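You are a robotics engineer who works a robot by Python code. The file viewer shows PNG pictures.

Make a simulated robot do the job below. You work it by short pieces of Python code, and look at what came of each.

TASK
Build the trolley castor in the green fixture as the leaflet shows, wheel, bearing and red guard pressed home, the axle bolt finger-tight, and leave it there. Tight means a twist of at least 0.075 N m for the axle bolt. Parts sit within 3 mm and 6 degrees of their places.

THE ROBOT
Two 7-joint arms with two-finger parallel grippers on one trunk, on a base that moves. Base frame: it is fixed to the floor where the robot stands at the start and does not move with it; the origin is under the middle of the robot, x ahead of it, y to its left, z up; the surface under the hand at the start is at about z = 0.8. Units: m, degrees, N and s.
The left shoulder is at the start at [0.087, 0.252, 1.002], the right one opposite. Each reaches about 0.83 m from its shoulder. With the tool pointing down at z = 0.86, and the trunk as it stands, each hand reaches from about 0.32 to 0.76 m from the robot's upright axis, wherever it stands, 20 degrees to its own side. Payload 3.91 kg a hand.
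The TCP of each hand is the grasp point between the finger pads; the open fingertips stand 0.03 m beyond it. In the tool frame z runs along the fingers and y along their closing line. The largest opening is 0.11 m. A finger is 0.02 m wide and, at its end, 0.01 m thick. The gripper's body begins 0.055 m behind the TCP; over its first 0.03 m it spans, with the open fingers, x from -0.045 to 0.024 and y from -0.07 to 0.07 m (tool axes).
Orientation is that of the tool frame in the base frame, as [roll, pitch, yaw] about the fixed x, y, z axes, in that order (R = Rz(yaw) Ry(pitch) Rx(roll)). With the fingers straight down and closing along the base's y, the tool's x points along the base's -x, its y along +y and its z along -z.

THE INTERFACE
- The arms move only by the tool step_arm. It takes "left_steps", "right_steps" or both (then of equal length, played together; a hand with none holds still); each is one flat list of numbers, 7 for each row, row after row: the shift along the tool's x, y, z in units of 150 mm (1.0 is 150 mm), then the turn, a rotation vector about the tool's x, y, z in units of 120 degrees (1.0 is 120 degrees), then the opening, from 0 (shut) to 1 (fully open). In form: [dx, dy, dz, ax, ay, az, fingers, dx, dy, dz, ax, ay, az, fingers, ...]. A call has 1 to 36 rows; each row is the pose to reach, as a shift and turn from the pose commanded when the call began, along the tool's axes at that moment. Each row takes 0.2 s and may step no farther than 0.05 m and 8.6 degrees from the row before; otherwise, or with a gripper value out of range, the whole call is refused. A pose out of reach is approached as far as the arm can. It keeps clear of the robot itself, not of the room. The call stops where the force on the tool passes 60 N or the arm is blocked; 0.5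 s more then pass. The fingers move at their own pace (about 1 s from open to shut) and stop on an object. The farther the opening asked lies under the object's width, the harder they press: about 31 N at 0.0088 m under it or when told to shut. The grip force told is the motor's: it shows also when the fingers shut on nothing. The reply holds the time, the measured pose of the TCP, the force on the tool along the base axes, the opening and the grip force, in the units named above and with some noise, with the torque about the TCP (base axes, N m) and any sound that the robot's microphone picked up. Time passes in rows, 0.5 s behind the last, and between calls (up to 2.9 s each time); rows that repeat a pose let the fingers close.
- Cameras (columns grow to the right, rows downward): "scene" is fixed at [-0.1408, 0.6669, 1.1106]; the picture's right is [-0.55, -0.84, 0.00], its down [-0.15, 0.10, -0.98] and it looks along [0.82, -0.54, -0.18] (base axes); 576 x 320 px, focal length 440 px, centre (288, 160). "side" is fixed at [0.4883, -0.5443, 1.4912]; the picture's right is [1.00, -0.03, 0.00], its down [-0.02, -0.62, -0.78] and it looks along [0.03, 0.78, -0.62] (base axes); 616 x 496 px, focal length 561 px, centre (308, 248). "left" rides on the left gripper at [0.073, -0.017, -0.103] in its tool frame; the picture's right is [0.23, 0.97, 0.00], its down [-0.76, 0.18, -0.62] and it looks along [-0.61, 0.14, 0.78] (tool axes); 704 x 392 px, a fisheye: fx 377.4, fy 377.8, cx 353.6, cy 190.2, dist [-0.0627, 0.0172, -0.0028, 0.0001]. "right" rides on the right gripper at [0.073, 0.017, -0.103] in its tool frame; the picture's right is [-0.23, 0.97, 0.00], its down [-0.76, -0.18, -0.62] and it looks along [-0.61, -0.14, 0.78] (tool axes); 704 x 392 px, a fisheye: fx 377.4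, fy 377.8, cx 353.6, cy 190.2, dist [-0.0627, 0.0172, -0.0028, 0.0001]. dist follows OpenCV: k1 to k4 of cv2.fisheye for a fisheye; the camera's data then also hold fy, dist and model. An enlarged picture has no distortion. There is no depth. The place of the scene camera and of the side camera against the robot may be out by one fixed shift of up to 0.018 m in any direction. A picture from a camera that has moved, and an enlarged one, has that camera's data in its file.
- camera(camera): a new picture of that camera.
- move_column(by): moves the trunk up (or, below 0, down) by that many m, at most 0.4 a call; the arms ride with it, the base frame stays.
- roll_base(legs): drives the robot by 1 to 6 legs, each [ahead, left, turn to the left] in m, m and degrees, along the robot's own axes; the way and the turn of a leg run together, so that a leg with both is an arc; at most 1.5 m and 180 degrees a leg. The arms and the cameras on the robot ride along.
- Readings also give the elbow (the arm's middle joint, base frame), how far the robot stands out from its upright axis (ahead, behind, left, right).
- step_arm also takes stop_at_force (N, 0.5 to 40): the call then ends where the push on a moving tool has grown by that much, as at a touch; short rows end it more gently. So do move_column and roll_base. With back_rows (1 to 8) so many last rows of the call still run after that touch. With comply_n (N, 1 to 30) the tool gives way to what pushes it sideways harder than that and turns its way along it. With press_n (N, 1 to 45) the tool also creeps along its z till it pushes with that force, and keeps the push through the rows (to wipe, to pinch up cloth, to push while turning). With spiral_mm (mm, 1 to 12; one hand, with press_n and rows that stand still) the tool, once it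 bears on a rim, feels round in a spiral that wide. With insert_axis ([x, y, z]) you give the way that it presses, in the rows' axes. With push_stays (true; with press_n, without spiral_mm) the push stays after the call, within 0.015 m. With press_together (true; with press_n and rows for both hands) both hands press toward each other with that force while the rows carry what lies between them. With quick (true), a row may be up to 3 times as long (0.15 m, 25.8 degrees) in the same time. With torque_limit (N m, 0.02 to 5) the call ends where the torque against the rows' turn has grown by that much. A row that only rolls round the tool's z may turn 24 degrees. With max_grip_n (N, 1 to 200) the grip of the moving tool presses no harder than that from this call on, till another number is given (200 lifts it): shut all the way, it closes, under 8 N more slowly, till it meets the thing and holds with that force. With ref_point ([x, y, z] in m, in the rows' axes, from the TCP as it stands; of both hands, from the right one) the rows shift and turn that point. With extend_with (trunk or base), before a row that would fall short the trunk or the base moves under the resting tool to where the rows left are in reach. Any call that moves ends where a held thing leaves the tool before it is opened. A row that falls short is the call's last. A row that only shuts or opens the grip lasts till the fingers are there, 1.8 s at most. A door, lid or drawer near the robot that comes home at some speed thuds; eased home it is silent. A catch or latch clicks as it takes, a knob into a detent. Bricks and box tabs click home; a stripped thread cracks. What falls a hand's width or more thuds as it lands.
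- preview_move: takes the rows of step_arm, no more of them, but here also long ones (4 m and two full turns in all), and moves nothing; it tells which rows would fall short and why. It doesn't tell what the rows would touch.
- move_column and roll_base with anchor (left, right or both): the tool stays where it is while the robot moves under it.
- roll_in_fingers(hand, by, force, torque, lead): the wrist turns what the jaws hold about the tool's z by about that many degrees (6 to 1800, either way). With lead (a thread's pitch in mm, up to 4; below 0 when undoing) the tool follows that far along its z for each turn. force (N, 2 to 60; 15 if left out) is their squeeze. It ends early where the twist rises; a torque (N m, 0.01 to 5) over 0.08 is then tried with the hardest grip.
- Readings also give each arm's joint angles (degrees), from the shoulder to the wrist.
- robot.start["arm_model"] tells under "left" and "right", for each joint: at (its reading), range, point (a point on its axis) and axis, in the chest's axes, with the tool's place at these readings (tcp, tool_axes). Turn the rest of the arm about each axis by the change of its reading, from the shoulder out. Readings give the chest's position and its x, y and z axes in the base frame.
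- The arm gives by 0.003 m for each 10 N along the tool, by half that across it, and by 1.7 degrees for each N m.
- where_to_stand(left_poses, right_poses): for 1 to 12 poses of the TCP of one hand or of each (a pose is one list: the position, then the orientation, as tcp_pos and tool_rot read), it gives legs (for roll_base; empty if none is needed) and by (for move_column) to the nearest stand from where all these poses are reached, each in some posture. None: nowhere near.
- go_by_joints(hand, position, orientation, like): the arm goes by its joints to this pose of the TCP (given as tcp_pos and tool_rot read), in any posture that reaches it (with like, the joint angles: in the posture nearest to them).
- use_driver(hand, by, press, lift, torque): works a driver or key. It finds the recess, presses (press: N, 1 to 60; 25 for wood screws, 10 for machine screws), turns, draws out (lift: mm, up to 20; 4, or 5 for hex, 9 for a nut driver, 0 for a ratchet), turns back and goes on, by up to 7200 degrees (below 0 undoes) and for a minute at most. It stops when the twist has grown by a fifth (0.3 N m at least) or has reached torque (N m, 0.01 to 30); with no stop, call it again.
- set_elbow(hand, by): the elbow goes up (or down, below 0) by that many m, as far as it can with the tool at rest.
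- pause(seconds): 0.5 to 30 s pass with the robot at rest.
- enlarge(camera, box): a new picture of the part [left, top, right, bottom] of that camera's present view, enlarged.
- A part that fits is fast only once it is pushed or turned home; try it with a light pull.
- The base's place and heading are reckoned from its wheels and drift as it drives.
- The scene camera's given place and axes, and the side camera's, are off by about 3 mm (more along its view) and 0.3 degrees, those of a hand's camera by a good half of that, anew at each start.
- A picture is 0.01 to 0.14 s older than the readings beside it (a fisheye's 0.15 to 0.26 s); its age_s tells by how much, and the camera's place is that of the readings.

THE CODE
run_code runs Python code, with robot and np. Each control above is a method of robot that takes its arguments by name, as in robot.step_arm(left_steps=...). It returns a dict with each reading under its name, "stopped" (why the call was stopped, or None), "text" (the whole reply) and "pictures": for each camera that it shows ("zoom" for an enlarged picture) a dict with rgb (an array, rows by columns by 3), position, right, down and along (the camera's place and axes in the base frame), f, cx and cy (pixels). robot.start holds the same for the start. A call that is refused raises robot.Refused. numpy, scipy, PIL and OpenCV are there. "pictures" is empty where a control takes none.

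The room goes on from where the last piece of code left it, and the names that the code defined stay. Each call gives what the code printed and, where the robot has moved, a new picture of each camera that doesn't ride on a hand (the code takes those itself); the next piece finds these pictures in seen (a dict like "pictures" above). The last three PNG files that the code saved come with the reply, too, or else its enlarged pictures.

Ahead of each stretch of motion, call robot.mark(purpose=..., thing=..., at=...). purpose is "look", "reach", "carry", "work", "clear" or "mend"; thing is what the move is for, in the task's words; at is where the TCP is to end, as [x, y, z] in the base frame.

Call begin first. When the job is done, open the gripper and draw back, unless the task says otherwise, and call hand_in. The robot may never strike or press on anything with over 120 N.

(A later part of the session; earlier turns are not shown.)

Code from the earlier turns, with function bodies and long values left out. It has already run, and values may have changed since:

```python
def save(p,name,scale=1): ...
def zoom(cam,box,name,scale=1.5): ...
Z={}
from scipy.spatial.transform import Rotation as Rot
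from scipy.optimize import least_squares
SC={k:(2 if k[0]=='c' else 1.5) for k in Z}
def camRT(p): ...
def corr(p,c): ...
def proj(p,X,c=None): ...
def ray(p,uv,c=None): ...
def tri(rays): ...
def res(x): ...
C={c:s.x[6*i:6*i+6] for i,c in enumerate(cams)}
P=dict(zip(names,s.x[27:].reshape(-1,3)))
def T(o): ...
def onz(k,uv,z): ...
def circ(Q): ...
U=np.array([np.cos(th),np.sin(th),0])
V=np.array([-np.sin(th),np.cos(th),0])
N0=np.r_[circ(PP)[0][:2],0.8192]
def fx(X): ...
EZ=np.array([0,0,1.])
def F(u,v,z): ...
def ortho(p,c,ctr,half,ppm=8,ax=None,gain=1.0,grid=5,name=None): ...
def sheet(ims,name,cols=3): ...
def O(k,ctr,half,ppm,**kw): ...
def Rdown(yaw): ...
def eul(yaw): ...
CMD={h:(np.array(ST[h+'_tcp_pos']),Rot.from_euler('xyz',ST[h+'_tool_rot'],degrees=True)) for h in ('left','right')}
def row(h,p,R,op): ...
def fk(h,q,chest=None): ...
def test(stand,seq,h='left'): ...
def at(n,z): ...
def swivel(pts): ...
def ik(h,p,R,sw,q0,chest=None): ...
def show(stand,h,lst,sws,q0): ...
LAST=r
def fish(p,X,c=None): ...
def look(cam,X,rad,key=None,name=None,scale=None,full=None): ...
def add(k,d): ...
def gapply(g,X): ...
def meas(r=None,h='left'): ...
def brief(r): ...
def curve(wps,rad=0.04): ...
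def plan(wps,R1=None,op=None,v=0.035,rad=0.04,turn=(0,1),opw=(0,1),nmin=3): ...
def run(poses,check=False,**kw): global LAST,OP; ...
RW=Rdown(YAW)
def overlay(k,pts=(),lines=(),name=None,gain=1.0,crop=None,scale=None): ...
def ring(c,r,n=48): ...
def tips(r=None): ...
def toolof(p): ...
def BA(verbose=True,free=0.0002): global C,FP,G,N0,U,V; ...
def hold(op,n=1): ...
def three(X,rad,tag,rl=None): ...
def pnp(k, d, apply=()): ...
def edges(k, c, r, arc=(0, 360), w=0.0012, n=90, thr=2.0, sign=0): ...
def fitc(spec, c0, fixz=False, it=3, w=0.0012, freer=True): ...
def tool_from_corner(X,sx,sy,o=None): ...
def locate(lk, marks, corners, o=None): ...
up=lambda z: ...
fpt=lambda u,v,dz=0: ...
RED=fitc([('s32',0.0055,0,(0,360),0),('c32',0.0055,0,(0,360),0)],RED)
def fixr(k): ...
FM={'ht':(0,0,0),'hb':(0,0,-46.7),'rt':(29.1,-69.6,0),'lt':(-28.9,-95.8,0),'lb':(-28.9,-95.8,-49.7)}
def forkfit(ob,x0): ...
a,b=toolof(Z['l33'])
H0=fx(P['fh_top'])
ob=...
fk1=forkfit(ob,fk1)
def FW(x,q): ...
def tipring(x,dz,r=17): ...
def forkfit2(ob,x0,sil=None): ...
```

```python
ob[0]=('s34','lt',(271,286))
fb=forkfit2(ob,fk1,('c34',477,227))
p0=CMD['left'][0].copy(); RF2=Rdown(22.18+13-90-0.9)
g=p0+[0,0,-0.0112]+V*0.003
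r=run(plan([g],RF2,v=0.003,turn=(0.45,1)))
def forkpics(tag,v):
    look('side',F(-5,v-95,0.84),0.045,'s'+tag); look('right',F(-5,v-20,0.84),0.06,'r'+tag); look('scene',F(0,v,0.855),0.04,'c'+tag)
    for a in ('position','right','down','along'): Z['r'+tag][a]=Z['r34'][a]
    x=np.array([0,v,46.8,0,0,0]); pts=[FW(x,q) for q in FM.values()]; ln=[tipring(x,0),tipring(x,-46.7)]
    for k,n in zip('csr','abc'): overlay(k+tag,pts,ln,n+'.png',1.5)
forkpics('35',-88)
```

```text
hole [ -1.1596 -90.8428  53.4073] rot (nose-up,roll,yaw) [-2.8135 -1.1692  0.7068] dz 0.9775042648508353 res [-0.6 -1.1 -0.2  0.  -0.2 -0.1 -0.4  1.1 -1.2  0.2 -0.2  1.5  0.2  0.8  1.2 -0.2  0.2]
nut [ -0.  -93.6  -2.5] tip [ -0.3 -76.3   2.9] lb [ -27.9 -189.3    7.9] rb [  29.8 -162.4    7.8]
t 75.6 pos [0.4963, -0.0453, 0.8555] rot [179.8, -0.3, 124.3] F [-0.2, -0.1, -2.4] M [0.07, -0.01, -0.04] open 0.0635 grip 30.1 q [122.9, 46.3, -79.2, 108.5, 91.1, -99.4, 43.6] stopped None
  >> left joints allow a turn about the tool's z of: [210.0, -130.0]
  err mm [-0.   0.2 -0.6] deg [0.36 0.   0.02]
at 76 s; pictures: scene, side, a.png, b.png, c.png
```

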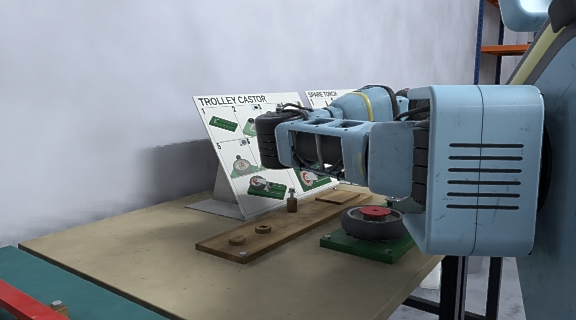

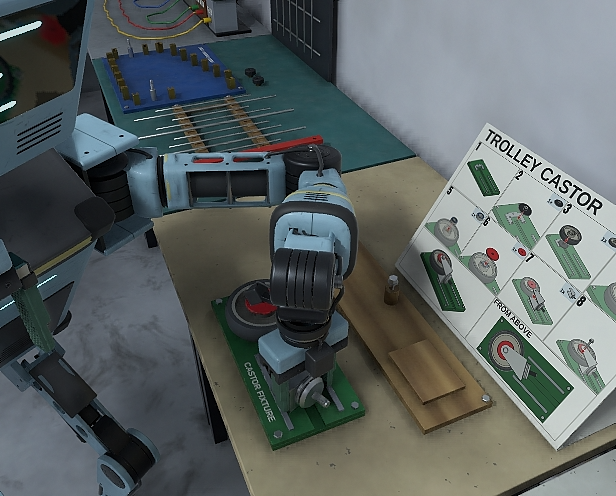

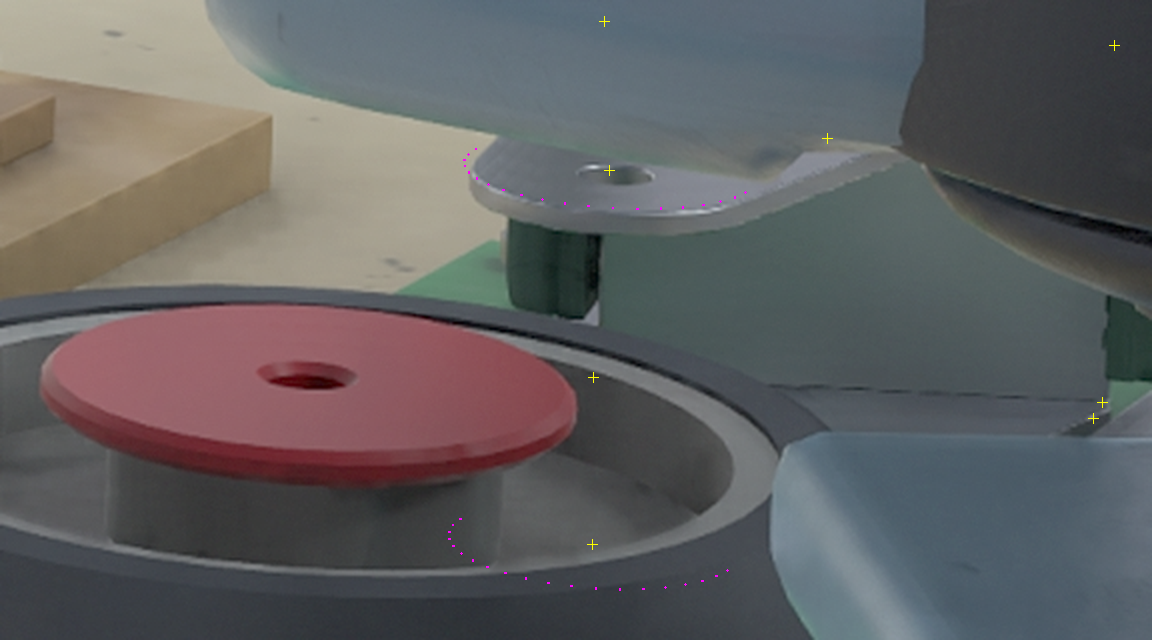

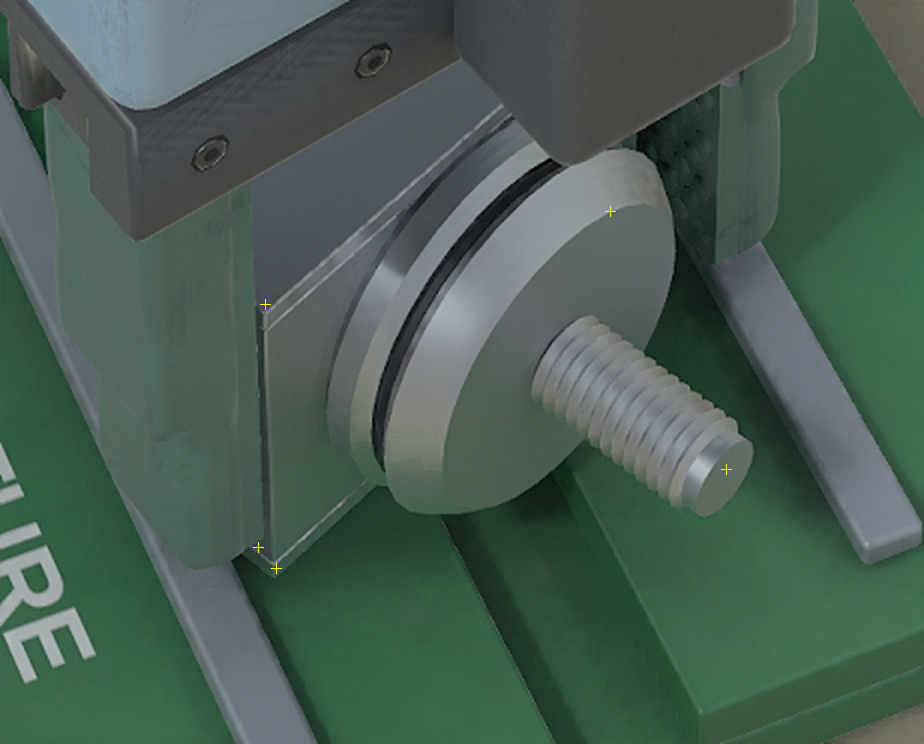

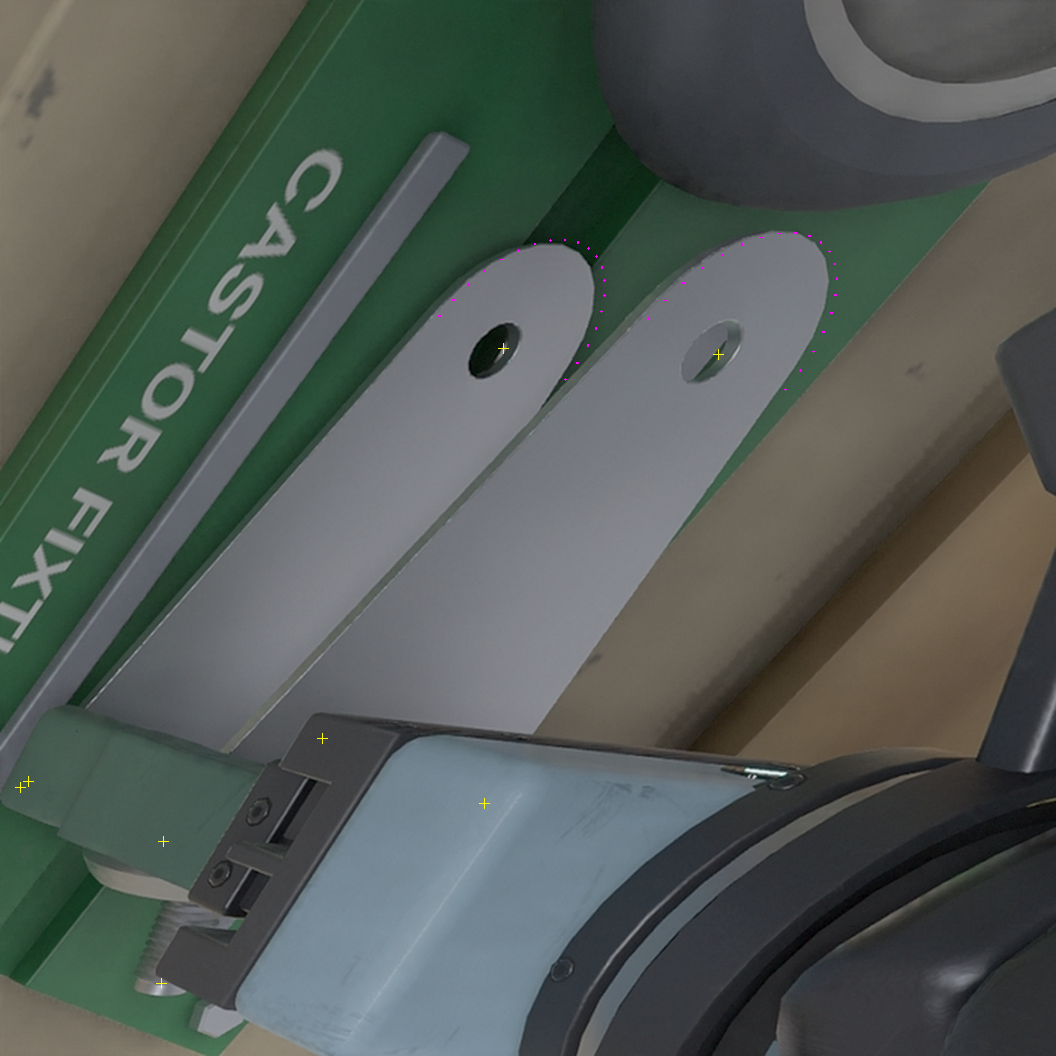

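```python
ob=[('s35','lt',(265,313)),('s35','lb',(275,577)),('s35','stem',(723,475)),('c35','ht',(615,174.5)),('c35','lib',(1109,401)),('r35','ht',(711,352)),('r35','hb',(494.5,351))]
fb=forkfit2(ob,np.array([0,-88,46.8,0,0,0]),('c35',469,234))
rr=fx(RED); du=rr[0]-fb[0]; dv=rr[1]-fb[1]; print(du,dv); assert abs(du)<1.5 and 84<dv<92 and abs(fb[3])<1
p0=CMD['left'][0].copy(); dn=np.array([0,0,-0.0010]); g=p0+dn+U*du/1000+V*dv/1000
robot.mark(purpose='carry',thing='fork',at=list(g))
r=run(plan([p0+dn+V*0.006,g],RF2,v=0.012,rad=0.004),check=True,stop_at_force=9)
forkpics('36',-1)
look('left',F(0,-10,0.866),0.04,'l36'); overlay('l36',[],[],'b.png',1.4);
```

```text
hole [ -0.6683 -88.4964  46.3834] rot (nose-up,roll,yaw) [-0.0839  0.1679  0.1595] dz -0.09005982615497711 res [-0.7 -1.8 -0.6 -0.9  1.1  0.5  0.6 -0.2 -0.6  1.  -0.6  2.8  0.7 -0.7  1.2  1.3 -0. ]
nut [ -0.8 -88.6  -9.6] tip [ -0.9 -71.6  -3.3] lb [ -29.4 -184.4   -3.1] rb [  28.5 -158.1   -3.3]
0.06830613041352707 87.59638357065243
t 77.6 pos [0.4854, -0.0214, 0.8561] rot [179.7, 0.0, 124.3] F [1.8, 1.3, 3.7] M [-0.08, 0.01, -0.04] open 0.0633 grip 30.0 q [122.2, 50.3, -78.2, 113.9, 91.6, -99.5, 44.9] stopped stopped in row 5 (left hand): the force on the tool changed by as much as was asked; the commanded pose now lies on the row's line, as far along as the tool got
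  >> left joints allow a turn about the tool's z of: [210.0, -120.0] | stopped in row 5 (left hand): the force on the tool changed by as much as was asked; the commanded pose now lies on the row's line, as far along as the tool got
  err mm [ 22.1 -57.1   1. ] deg [ 0.17 -0.25  0.02]
Traceback (most recent call last):
  File "code53", line 9, in <module>
    look('left',F(0,-10,0.866),0.04,'l36'); overlay('l36',[],[],'b.png',1.4);
    ~~~~^^^^^^^^^^^^^^^^^^^^^^^^^^^^^^^^^^
  File "code18", line 13, in look
    z=robot.enlarge(camera=cam,box=[int(round(b)) for b in box])['pictures']['zoom']
      ~~~~~~~~~~~~~^^^^^^^^^^^^^^^^^^^^^^^^^^^^^^^^^^^^^^^^^^^^^
Refused: -33 is not a number from 0 to 392
at 78 s; pictures: scene, side, a.png, b.png, c.png
```

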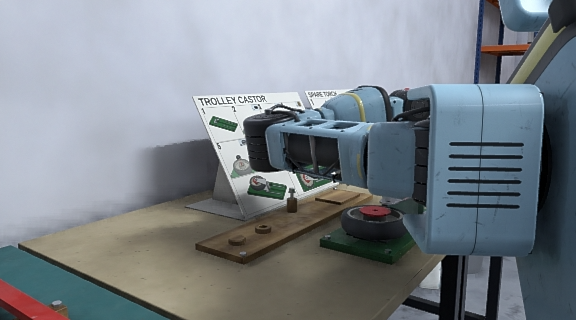

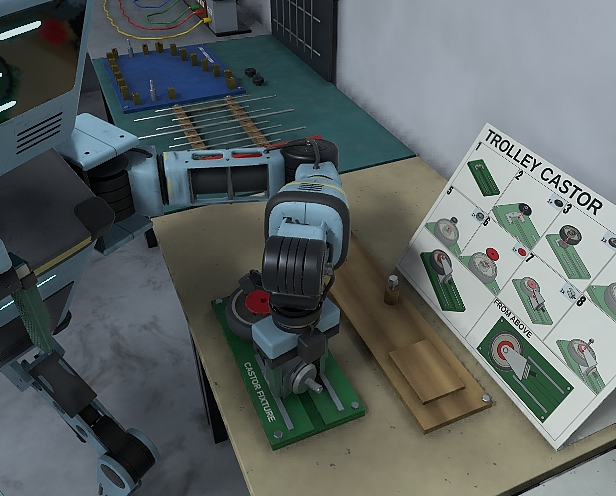

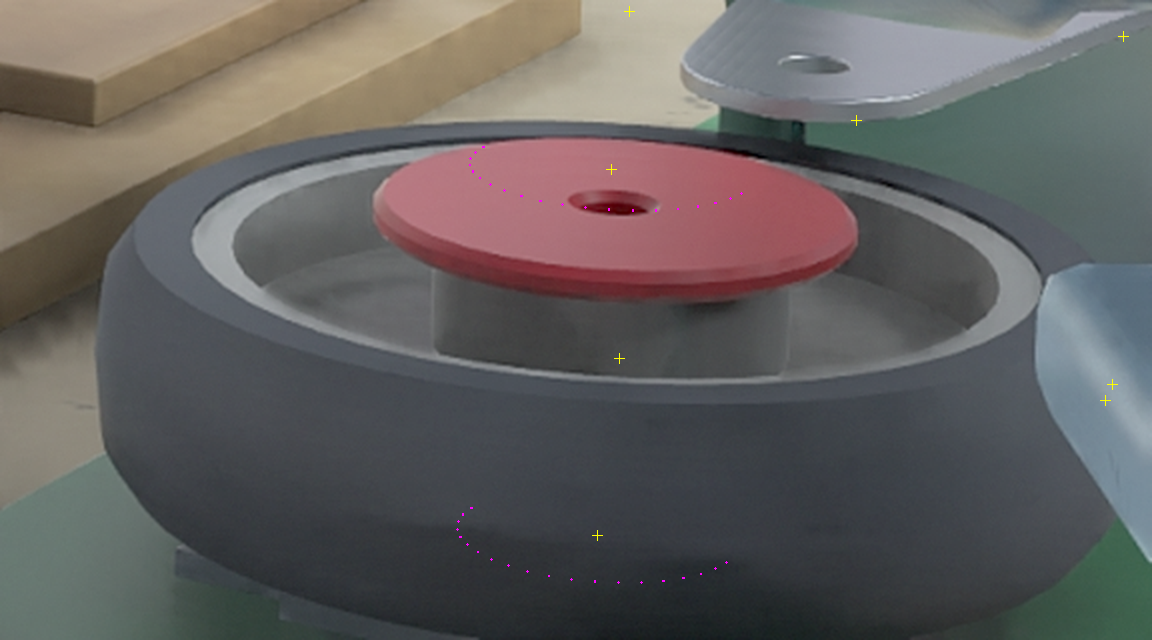

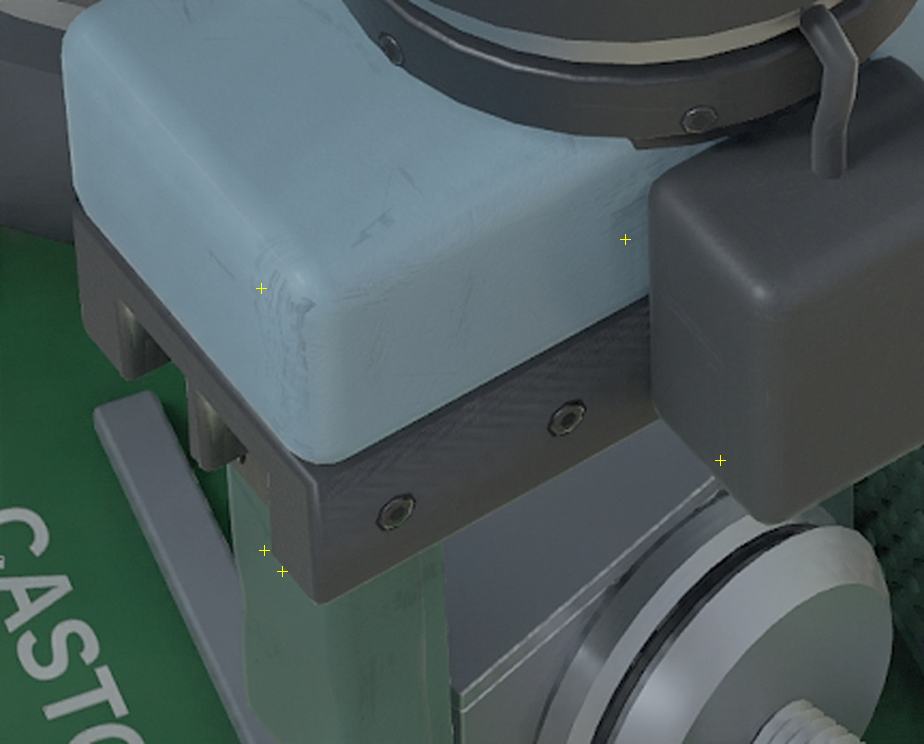

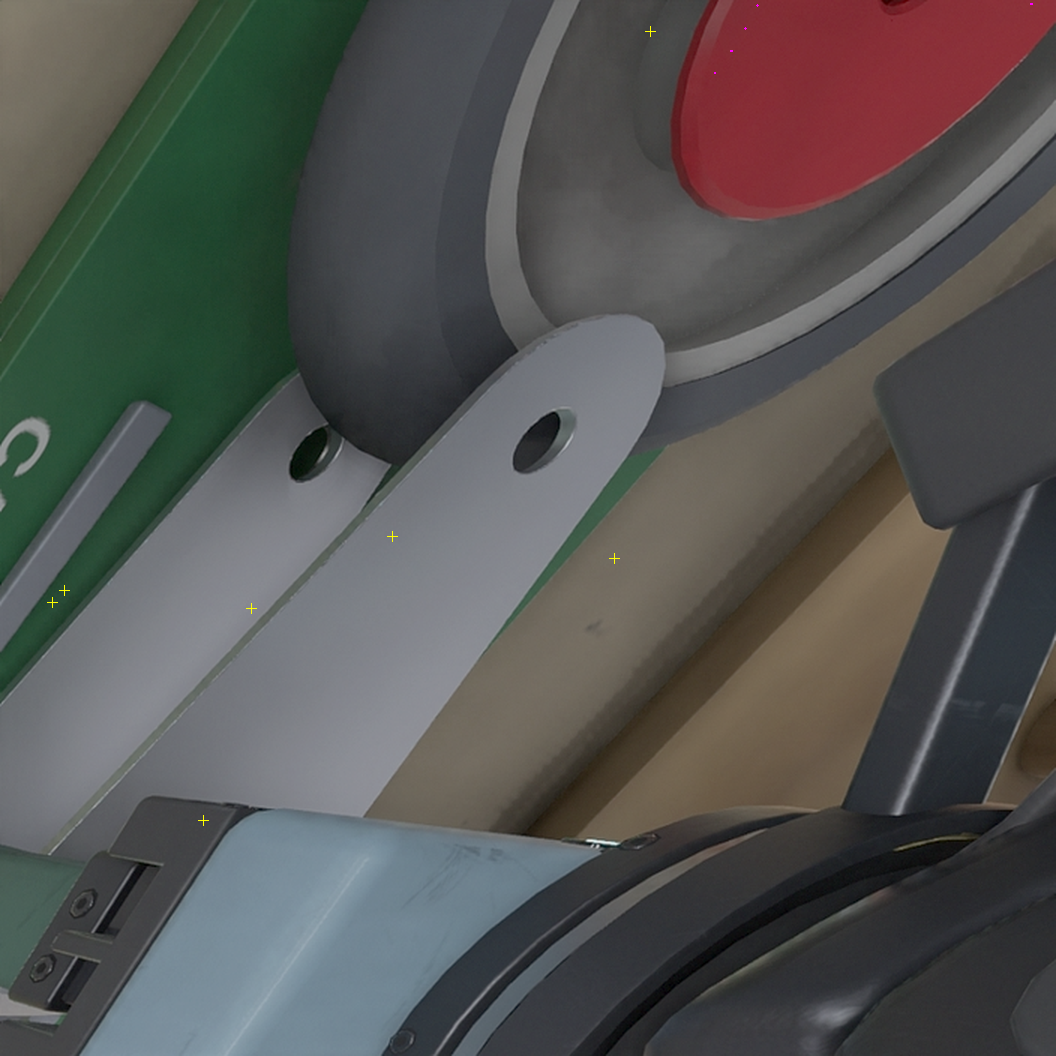

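```python
ob=[('s36','lt',(462,697)),('c36','ht',(814,64)),('r36','ht',(544,440)),('r36','hb',(315.5,453))]
fb=forkfit2(ob,np.array([0,-62,46.5,0,0,0]),('c36',681,121))
h=fx(T({'c36':(814,64),'r36':(544,440)})[0]); h2=fx(onz('c36',(814,64),N0[2]+0.0464)); print(h,h2)
dv=rr[1]-h[1]; assert 56<dv<66
p0=CMD['left'][0].copy(); upz=np.array([0,0,0.0006]); g=p0+upz+V*dv/1000+U*0.0002
r=run(plan([p0+upz+V*0.003,g],RF2,v=0.012,rad=0.002),stop_at_force=13)
look('scene',F(0,-5,0.862),0.03,'c37'); look('right',F(0,-25,0.862),0.05,'r37'); look('side',F(0,-10,0.862),0.04,'s37')
for a in ('position','right','down','along'): Z['r37'][a]=Z['r34'][a]
pl=robot.camera(camera='left')['pictures']['left']
Z['l37']=robot.enlarge(camera='left',box=[330,0,560,30])['pictures']['zoom']; SC['l37']=1.5
ln=[ring(np.r_[RED[:2],N0[2]+0.0465],0.0045,24),ring(RED,0.028)]
overlay('c37',[],ln,'a.png',1.4); overlay('r37',[],ln,'b.png',1.4); overlay('l37',[],[],'c.png',1.4);
```

```text
hole [ -0.4711 -62.5394  46.2314] rot (nose-up,roll,yaw) [ 0.5899 -0.0465  0.4378] dz -0.2561602208315495 res [-0.1 -0.7  0.5  0.2 -0.7  1.4  0.9 -0.8  0.1  0.6 -0.1]
nut [ -0.4 -62.   -9.8] tip [ -0.6 -45.   -3.3] lb [ -28.6 -158.    -4.5] rb [  29.2 -131.4   -4.2]
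[ -0.6 -62.3  46.2] [ -0.5 -62.   46.4]
t 80.6 pos [0.4636, 0.035, 0.8561] rot [179.7, -0.1, 124.1] F [1.4, -0.3, -0.3] M [-0.09, 0.0, -0.16] open 0.0634 grip 29.8 q [120.8, 60.0, -76.2, 125.5, 93.7, -99.5, 46.7] stopped None
  >> left joints allow a turn about the tool's z of: [220.0, -120.0]
  err mm [ 1.2 -0.5 -0.6] deg [ 0.25 -0.19 -0.18]
at 81 s; pictures: scene, side, a.png, b.png, c.png
```

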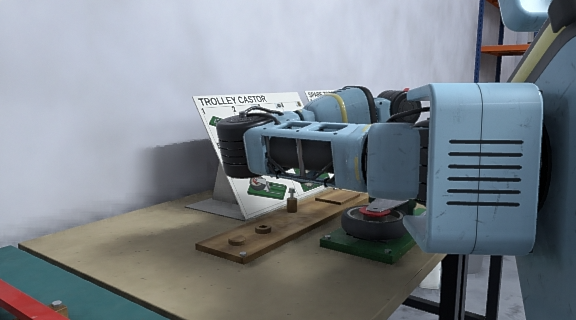

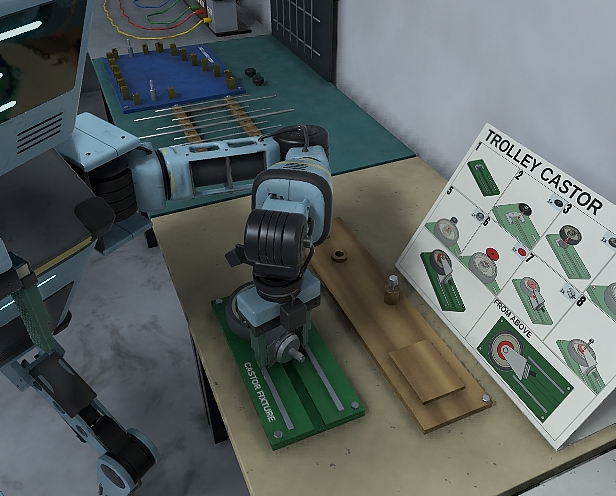

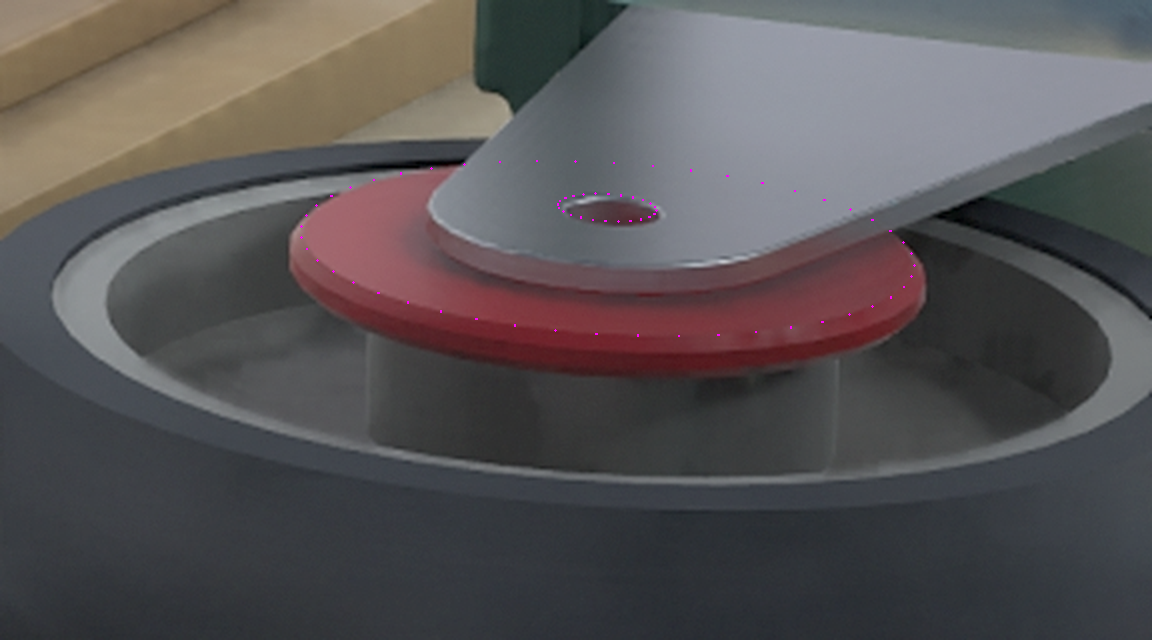

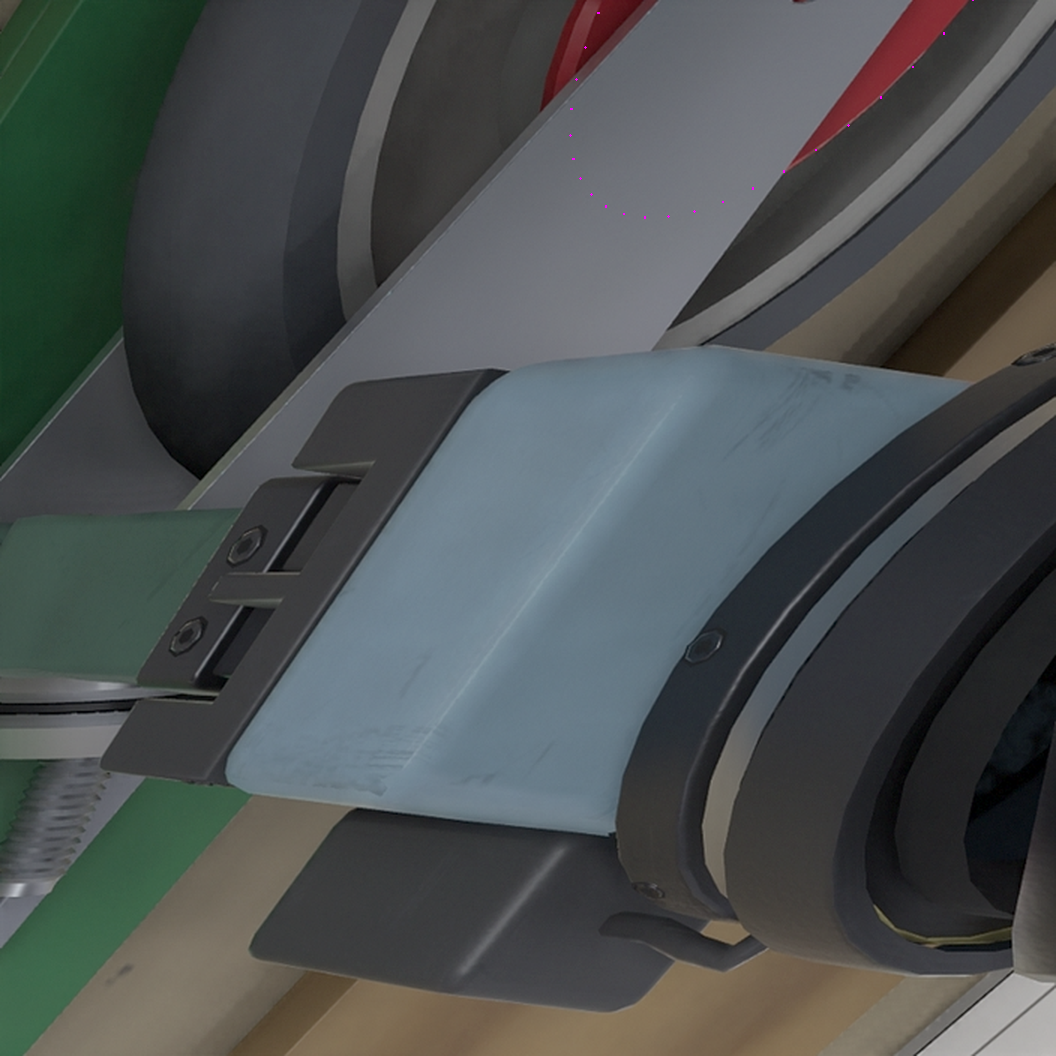

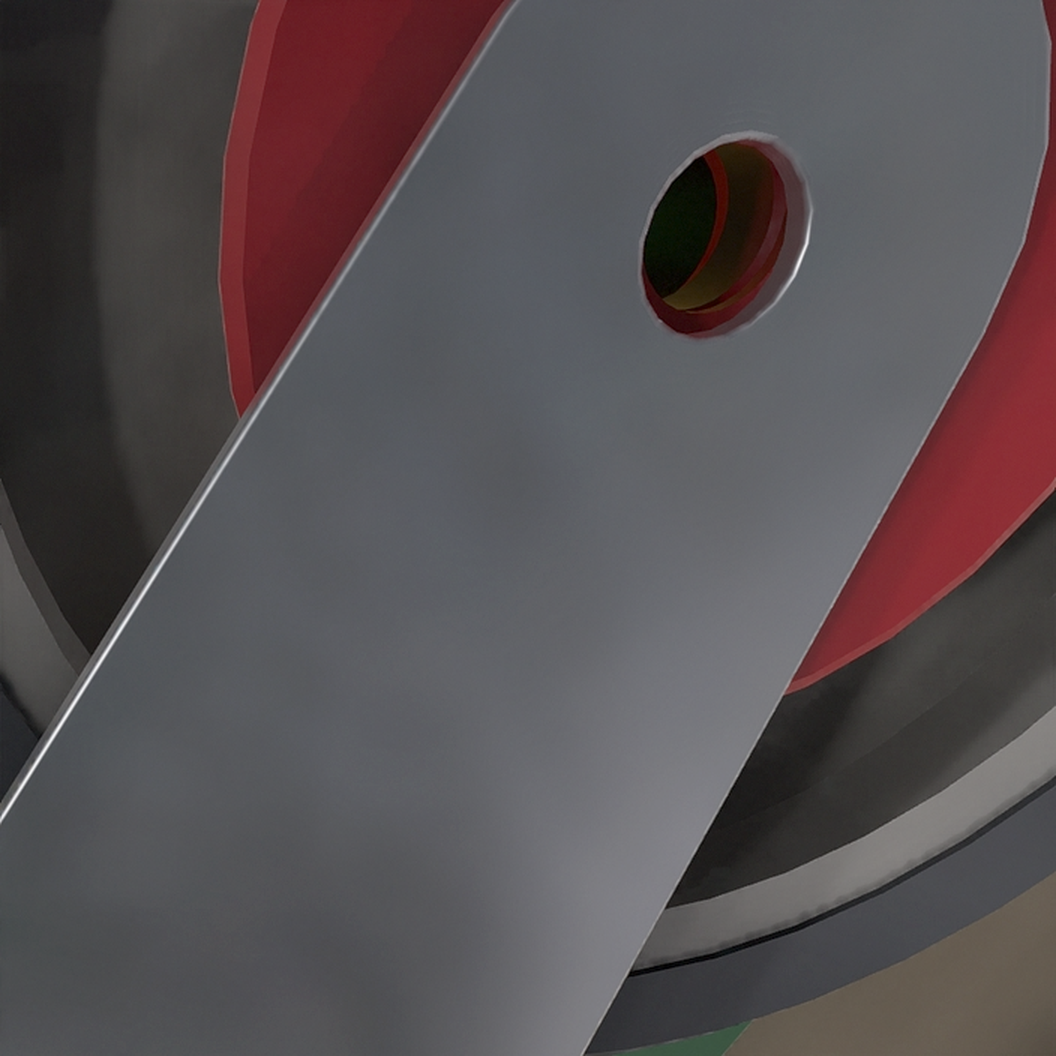

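```python
rl=fitc([('l37',0.028,0,(150,235),0),('l37',0.028,0,(-10,40),0)],RED,fixz=True,w=0.0025)
e1=[(262,0),(249,130),(245,280),(252,385)]; e2=[(795,686),(890,630),(968,565),(1050,478)]
Q=[onz('l37',uv,RED[2]) for uv in e1+e2]; cc=circ(Q); print(cc)
hl=onz('l37',(726,235),N0[2]+0.0463); print('hole - red (u,v)',fx(hl)-fx(np.r_[cc[0][:2],0]))
print('scene',fx(onz('c37',(614,211),N0[2]+0.0463)),fx(RED))
```

```text
circle [0.431  0.1106 0.8619] fx [-2.8  1.2 42.8] radii [np.float64(28.62)] n [27, 52] mad mm 0.035
(array([0.4309, 0.1113, 0.0281]), array([ 0.65  , -0.1778, -0.4481, -0.1348,  0.4498,  0.1669, -0.1528, -0.3532]))
hole - red (u,v) [ -0.5  -1.4 865.4]
scene [-1.3 -0.8 46.3] [-0.6 -0.9 42.8]
at 81 s; pictures: none, as the robot has not moved
```

```python
p0=CMD['left'][0].copy(); RF3=Rdown(22.18+13-90-1.4); g=p0+V*0.0008+U*0.0002
r=run([(g,RF3,0.0),(g,RF3,0.0),(g,RF3,0.074)])
robot.mark(purpose='clear',thing='fork',at=list(np.r_[g[:2],0.92]))
robot.mark(purpose='reach',thing='axle bolt',at=list(at('bolt',0.888)))
off=np.array([-0.001,0,0])
run(plan([np.r_[g[:2],0.928],at('bolt',0.928)+off,at('bolt',0.905)+off],RW,0.028,rad=[0.022,0.02],v=0.035,opw=(0.25,0.8),turn=(0.22,0.85)),check=True)
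three(at('bolt',0.86),0.035,'38',0.035)
for k,n in zip('csl','abc'): overlay(k+'38',[P['bolt']],[],n+'.png',1.3)
look('scene',F(0,-5,0.862),0.03,'c39'); look('side',F(0,-10,0.862),0.04,'s39'); look('side',F(0,-40,0.85),0.08,'s40')
```

```text
t 81.5 pos [0.461, 0.036, 0.8545] rot [179.8, -0.2, 124.0] F [-0.5, -0.3, -0.5] M [0.04, 0.0, -0.02] open 0.0745 grip 0.0 q [120.7, 60.1, -76.2, 125.6, 93.6, -99.4, 46.5] stopped None
  >> left joints allow a turn about the tool's z of: [210.0, -120.0]
  err mm [-1.3 -0.3 -2.2] deg [ 0.28 -0.05  0.22]
t 84.5 pos [0.6489, 0.1521, 0.9045] rot [180.0, -0.3, 142.0] F [0.2, 0.2, 0.3] M [0.0, -0.01, -0.01] open 0.0271 grip 0.1 q [126.2, 70.6, -74.7, 93.2, 91.2, -106.0, 21.8] stopped None
  >> left joints allow a turn about the tool's z of: [190.0, -150.0]
  err mm [ 0.9 -2.5 -0.5] deg [ 0.18  0.24 -0.1 ]
tool by camera data [0.6492 0.1522 0.9051] [-179.9839   -0.3896  141.9858]
at 85 s; pictures: scene, side, a.png, b.png, c.png
```

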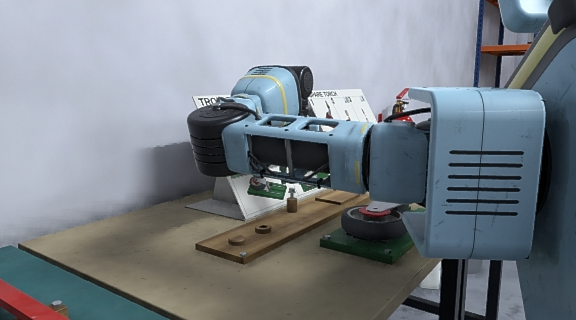

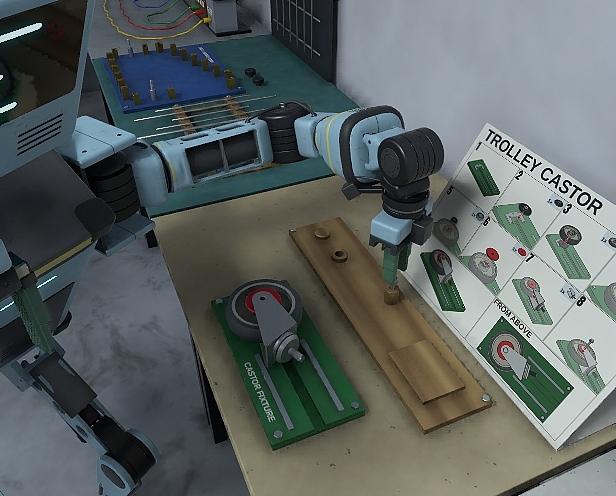

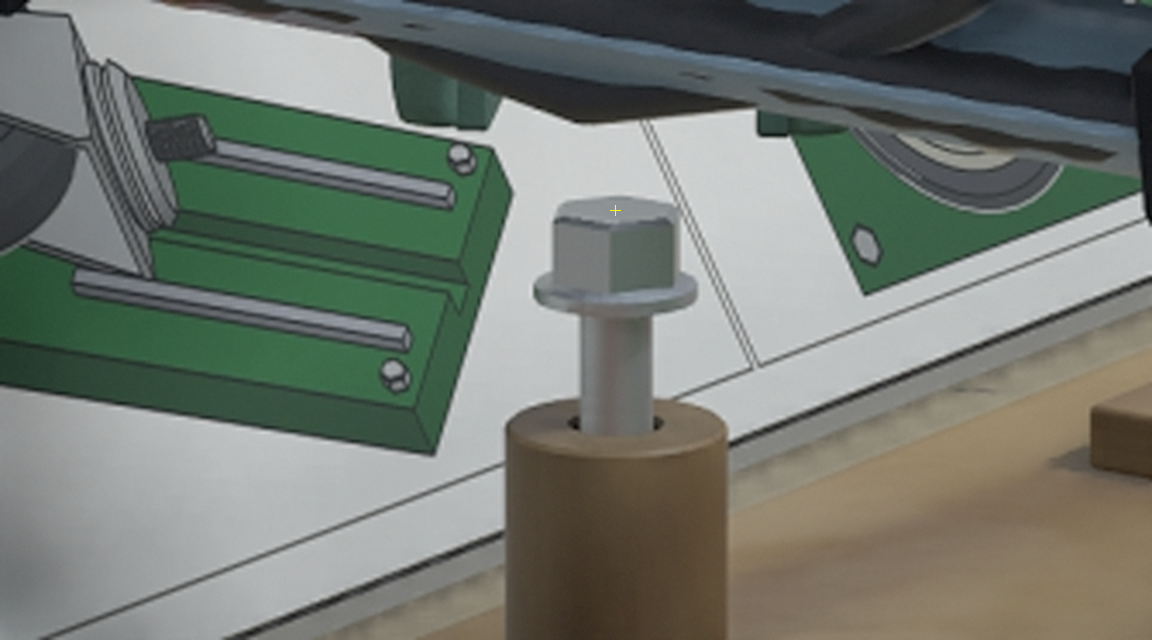

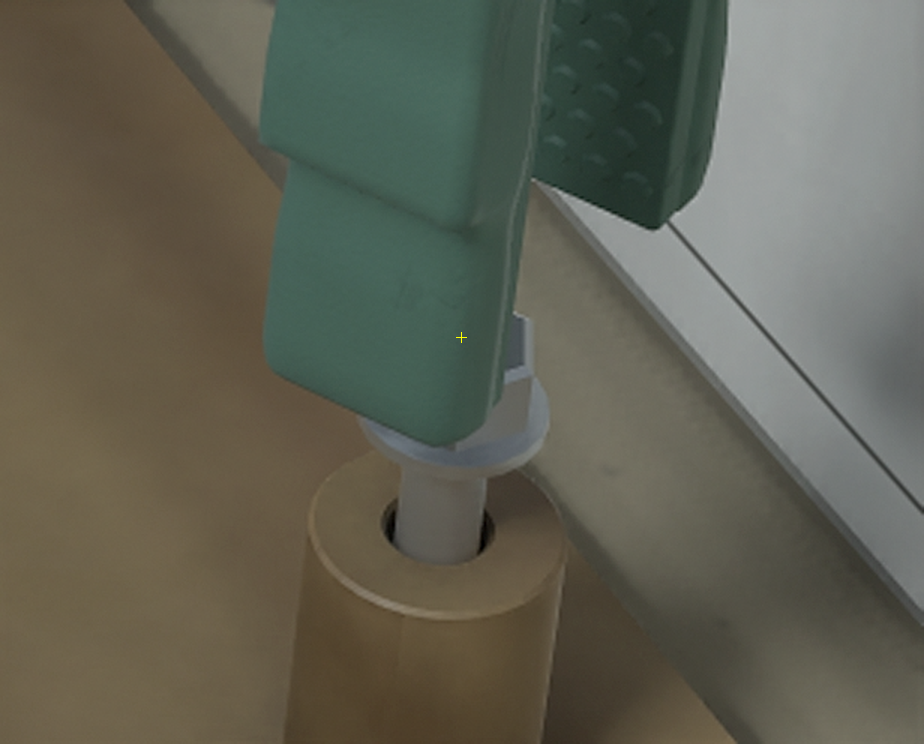

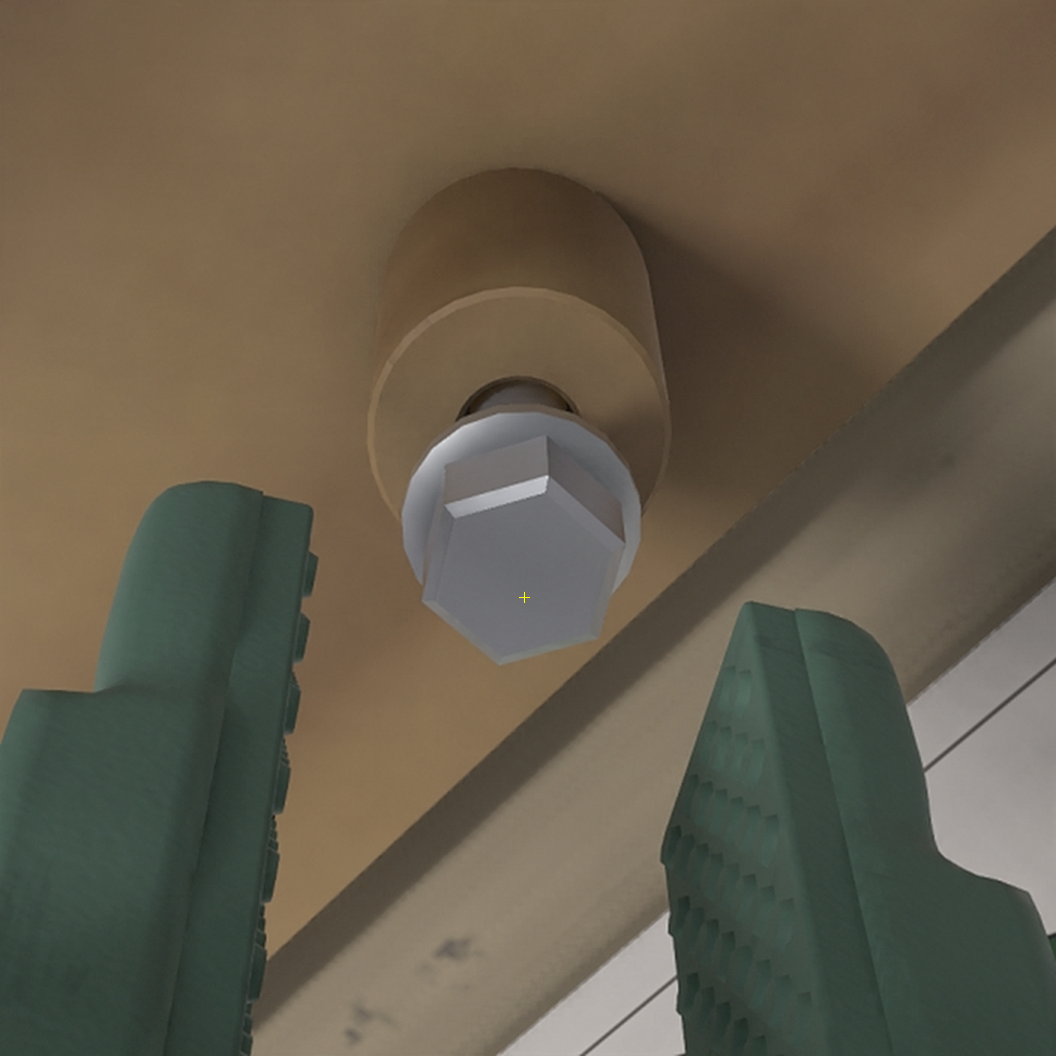

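```python
tip=locate('l38',[],[('c38',1,1,(488,131)),('c38',1,-1,(757,137)),('s38',-1,1,(656,231))])
BT=P['bolt']+np.array([-0.0001,-0.0001,0]); print((BT-tip)*1000)
RED=fitc([('s39',0.028,0,(0,200),0),('c39',0.028,0,(0,45),0)],RED,fixz=False)
FH=fitc([('s39',0.0045,0,(0,360),0),('c39',0.0045,0,(0,360),0)],np.r_[RED[:2],N0[2]+0.0463],w=0.0009)
ln=[ring(FH,0.0045,24),ring(RED,0.028)]
overlay('c39',[],ln,'a.png',1.4); overlay('s39',[],ln,'b.png',1.4)
x=np.r_[fx(FH),0,0,0]; overlay('s40',[FW(x,q) for q in FM.values()],[],'c.png',1.4);
```

```text
true tcp [0.6501 0.152  0.905 ] tip [0.6499 0.1522 0.875 ] cmd [0.648  0.1546 0.905 ] res [-0.8  0.3  1.6  0.5  0.4 -0.6]
[ -0.9432   2.3826 -10.0496]
circle [0.4337 0.1088 0.8614] fx [-0.9 -1.5 42.2] radii [np.float64(28.93)] n [90, 90] mad mm 0.071
circle [0.4329 0.1097 0.8653] fx [-1.3 -0.4 46.1] radii [np.float64(4.38)] n [90, 81] mad mm 0.08
at 85 s; pictures: a.png, b.png, c.png
```

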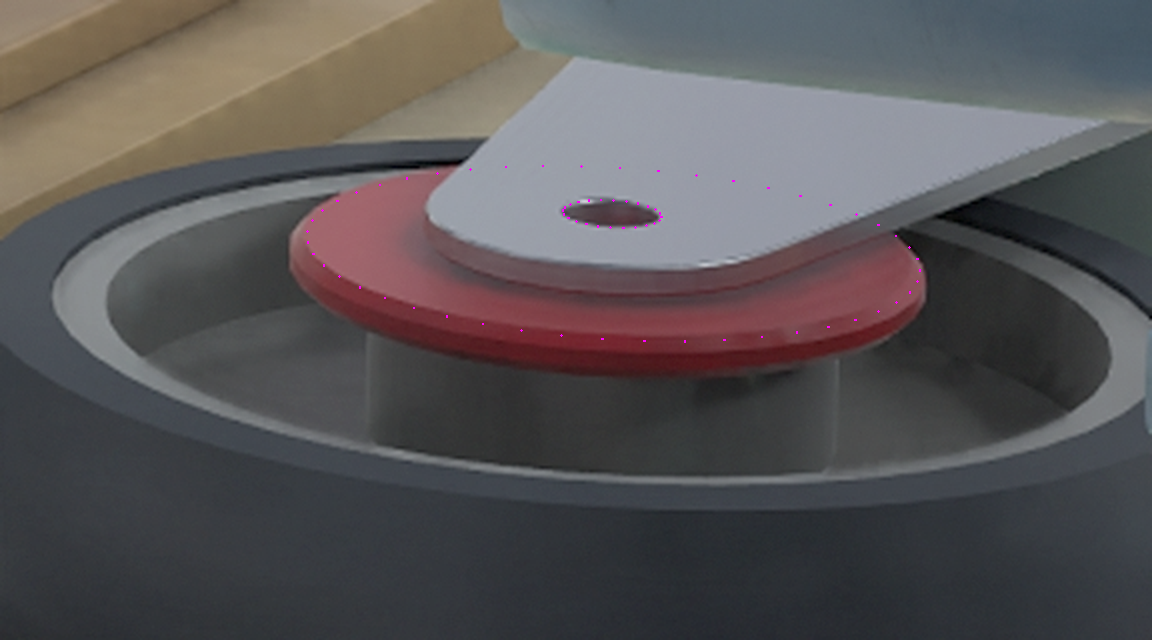

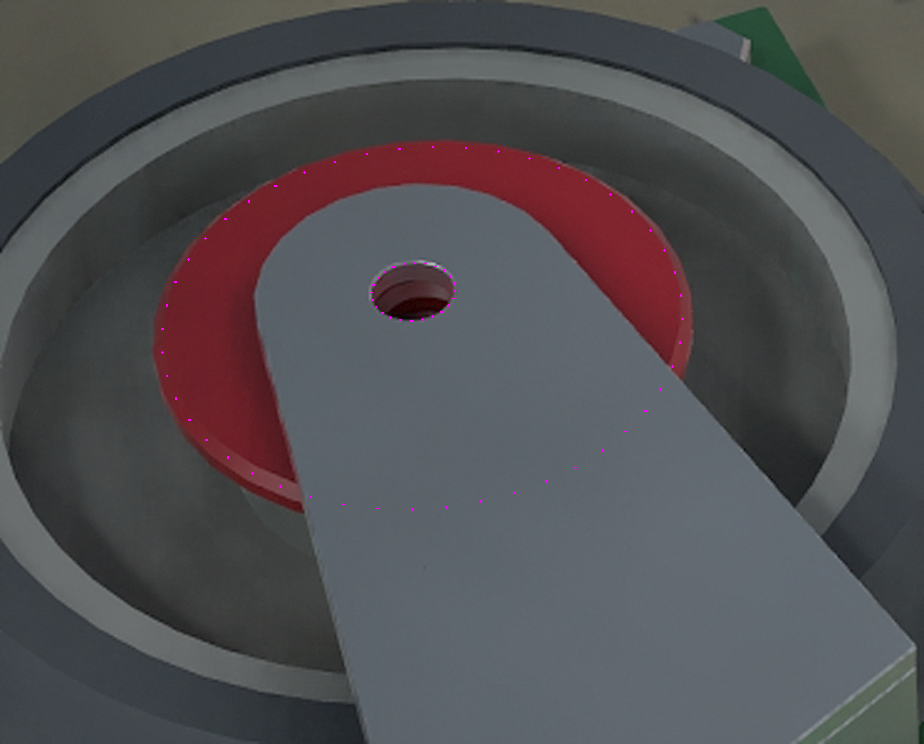

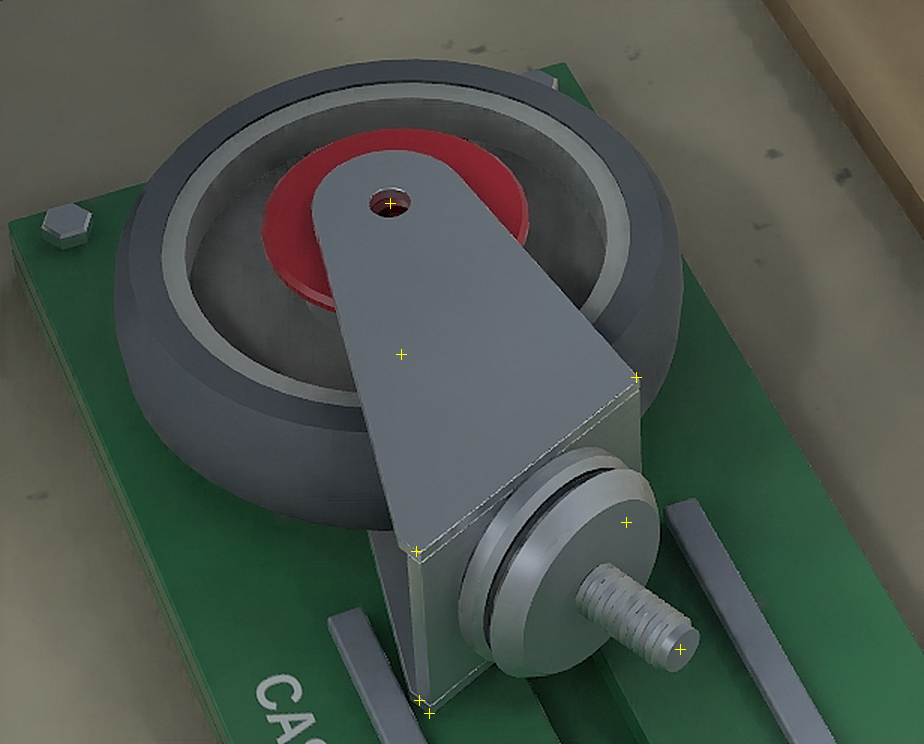

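```python
RED=F(-0.6,-0.9,0.8617)
g=CMD['left'][0]+(BT-tip)+[0,0,-0.0070]
ps=plan([g+[0,0,0.009],g],RW,v=0.008,rad=0.004); ps+=[(g,RW,0.0)]
r=run(ps)
assert 0.010<r['left_opening']<0.0145
AX=(FH[:2]*0.6+RED[:2]*0.4)
tg=AX+[-0.001,0.0015]
robot.mark(purpose='carry',thing='axle bolt',at=list(np.r_[AX,0.903]))
run(plan([np.r_[g[:2],0.972],np.r_[tg,0.972],np.r_[tg,0.9585]],RW,rad=[0.03,0.012],v=0.028),check=True)
print(LAST['left_elbow'])
look('scene',np.r_[AX,0.87],0.03,'c41'); look('side',np.r_[AX,0.90],0.04,'s41'); look('left',np.r_[AX,0.895],0.035,'l41')
ax=[[np.r_[AX,z] for z in np.arange(0.8655,0.94,0.003)]]
overlay('c41',[],ax,'a.png',1.4); overlay('s41',[],ax,'b.png',1.4); overlay('l41',[],ax,'c.png',1.3);
```

```text
t 86.1 pos [0.6485, 0.1567, 0.8881] rot [180.0, -0.3, 142.0] F [-0.4, 0.0, -0.1] M [0.04, 0.01, -0.01] open 0.0136 grip 30.6 q [124.1, 71.7, -75.1, 94.3, 90.6, -103.7, 21.7] stopped None
  >> left joints allow a turn about the tool's z of: [190.0, -150.0]
  err mm [ 1.4 -0.3  0.1] deg [ 0.18  0.24 -0.1 ]
t 89.8 pos [0.4332, 0.1105, 0.9568] rot [180.0, -0.3, 142.0] F [-0.1, 0.1, 0.1] M [0.01, 0.02, 0.0] open 0.0135 grip 31.4 q [133.1, 70.3, -68.0, 132.1, 112.7, -109.5, 65.4] stopped None
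  >> left joints allow a turn about the tool's z of: [240.0, -110.0]
  err mm [ 1.  -0.6 -1.7] deg [ 0.18  0.24 -0.1 ]
[0.4757, 0.3946, 1.035]
at 90 s; pictures: scene, side, a.png, b.png, c.png
```

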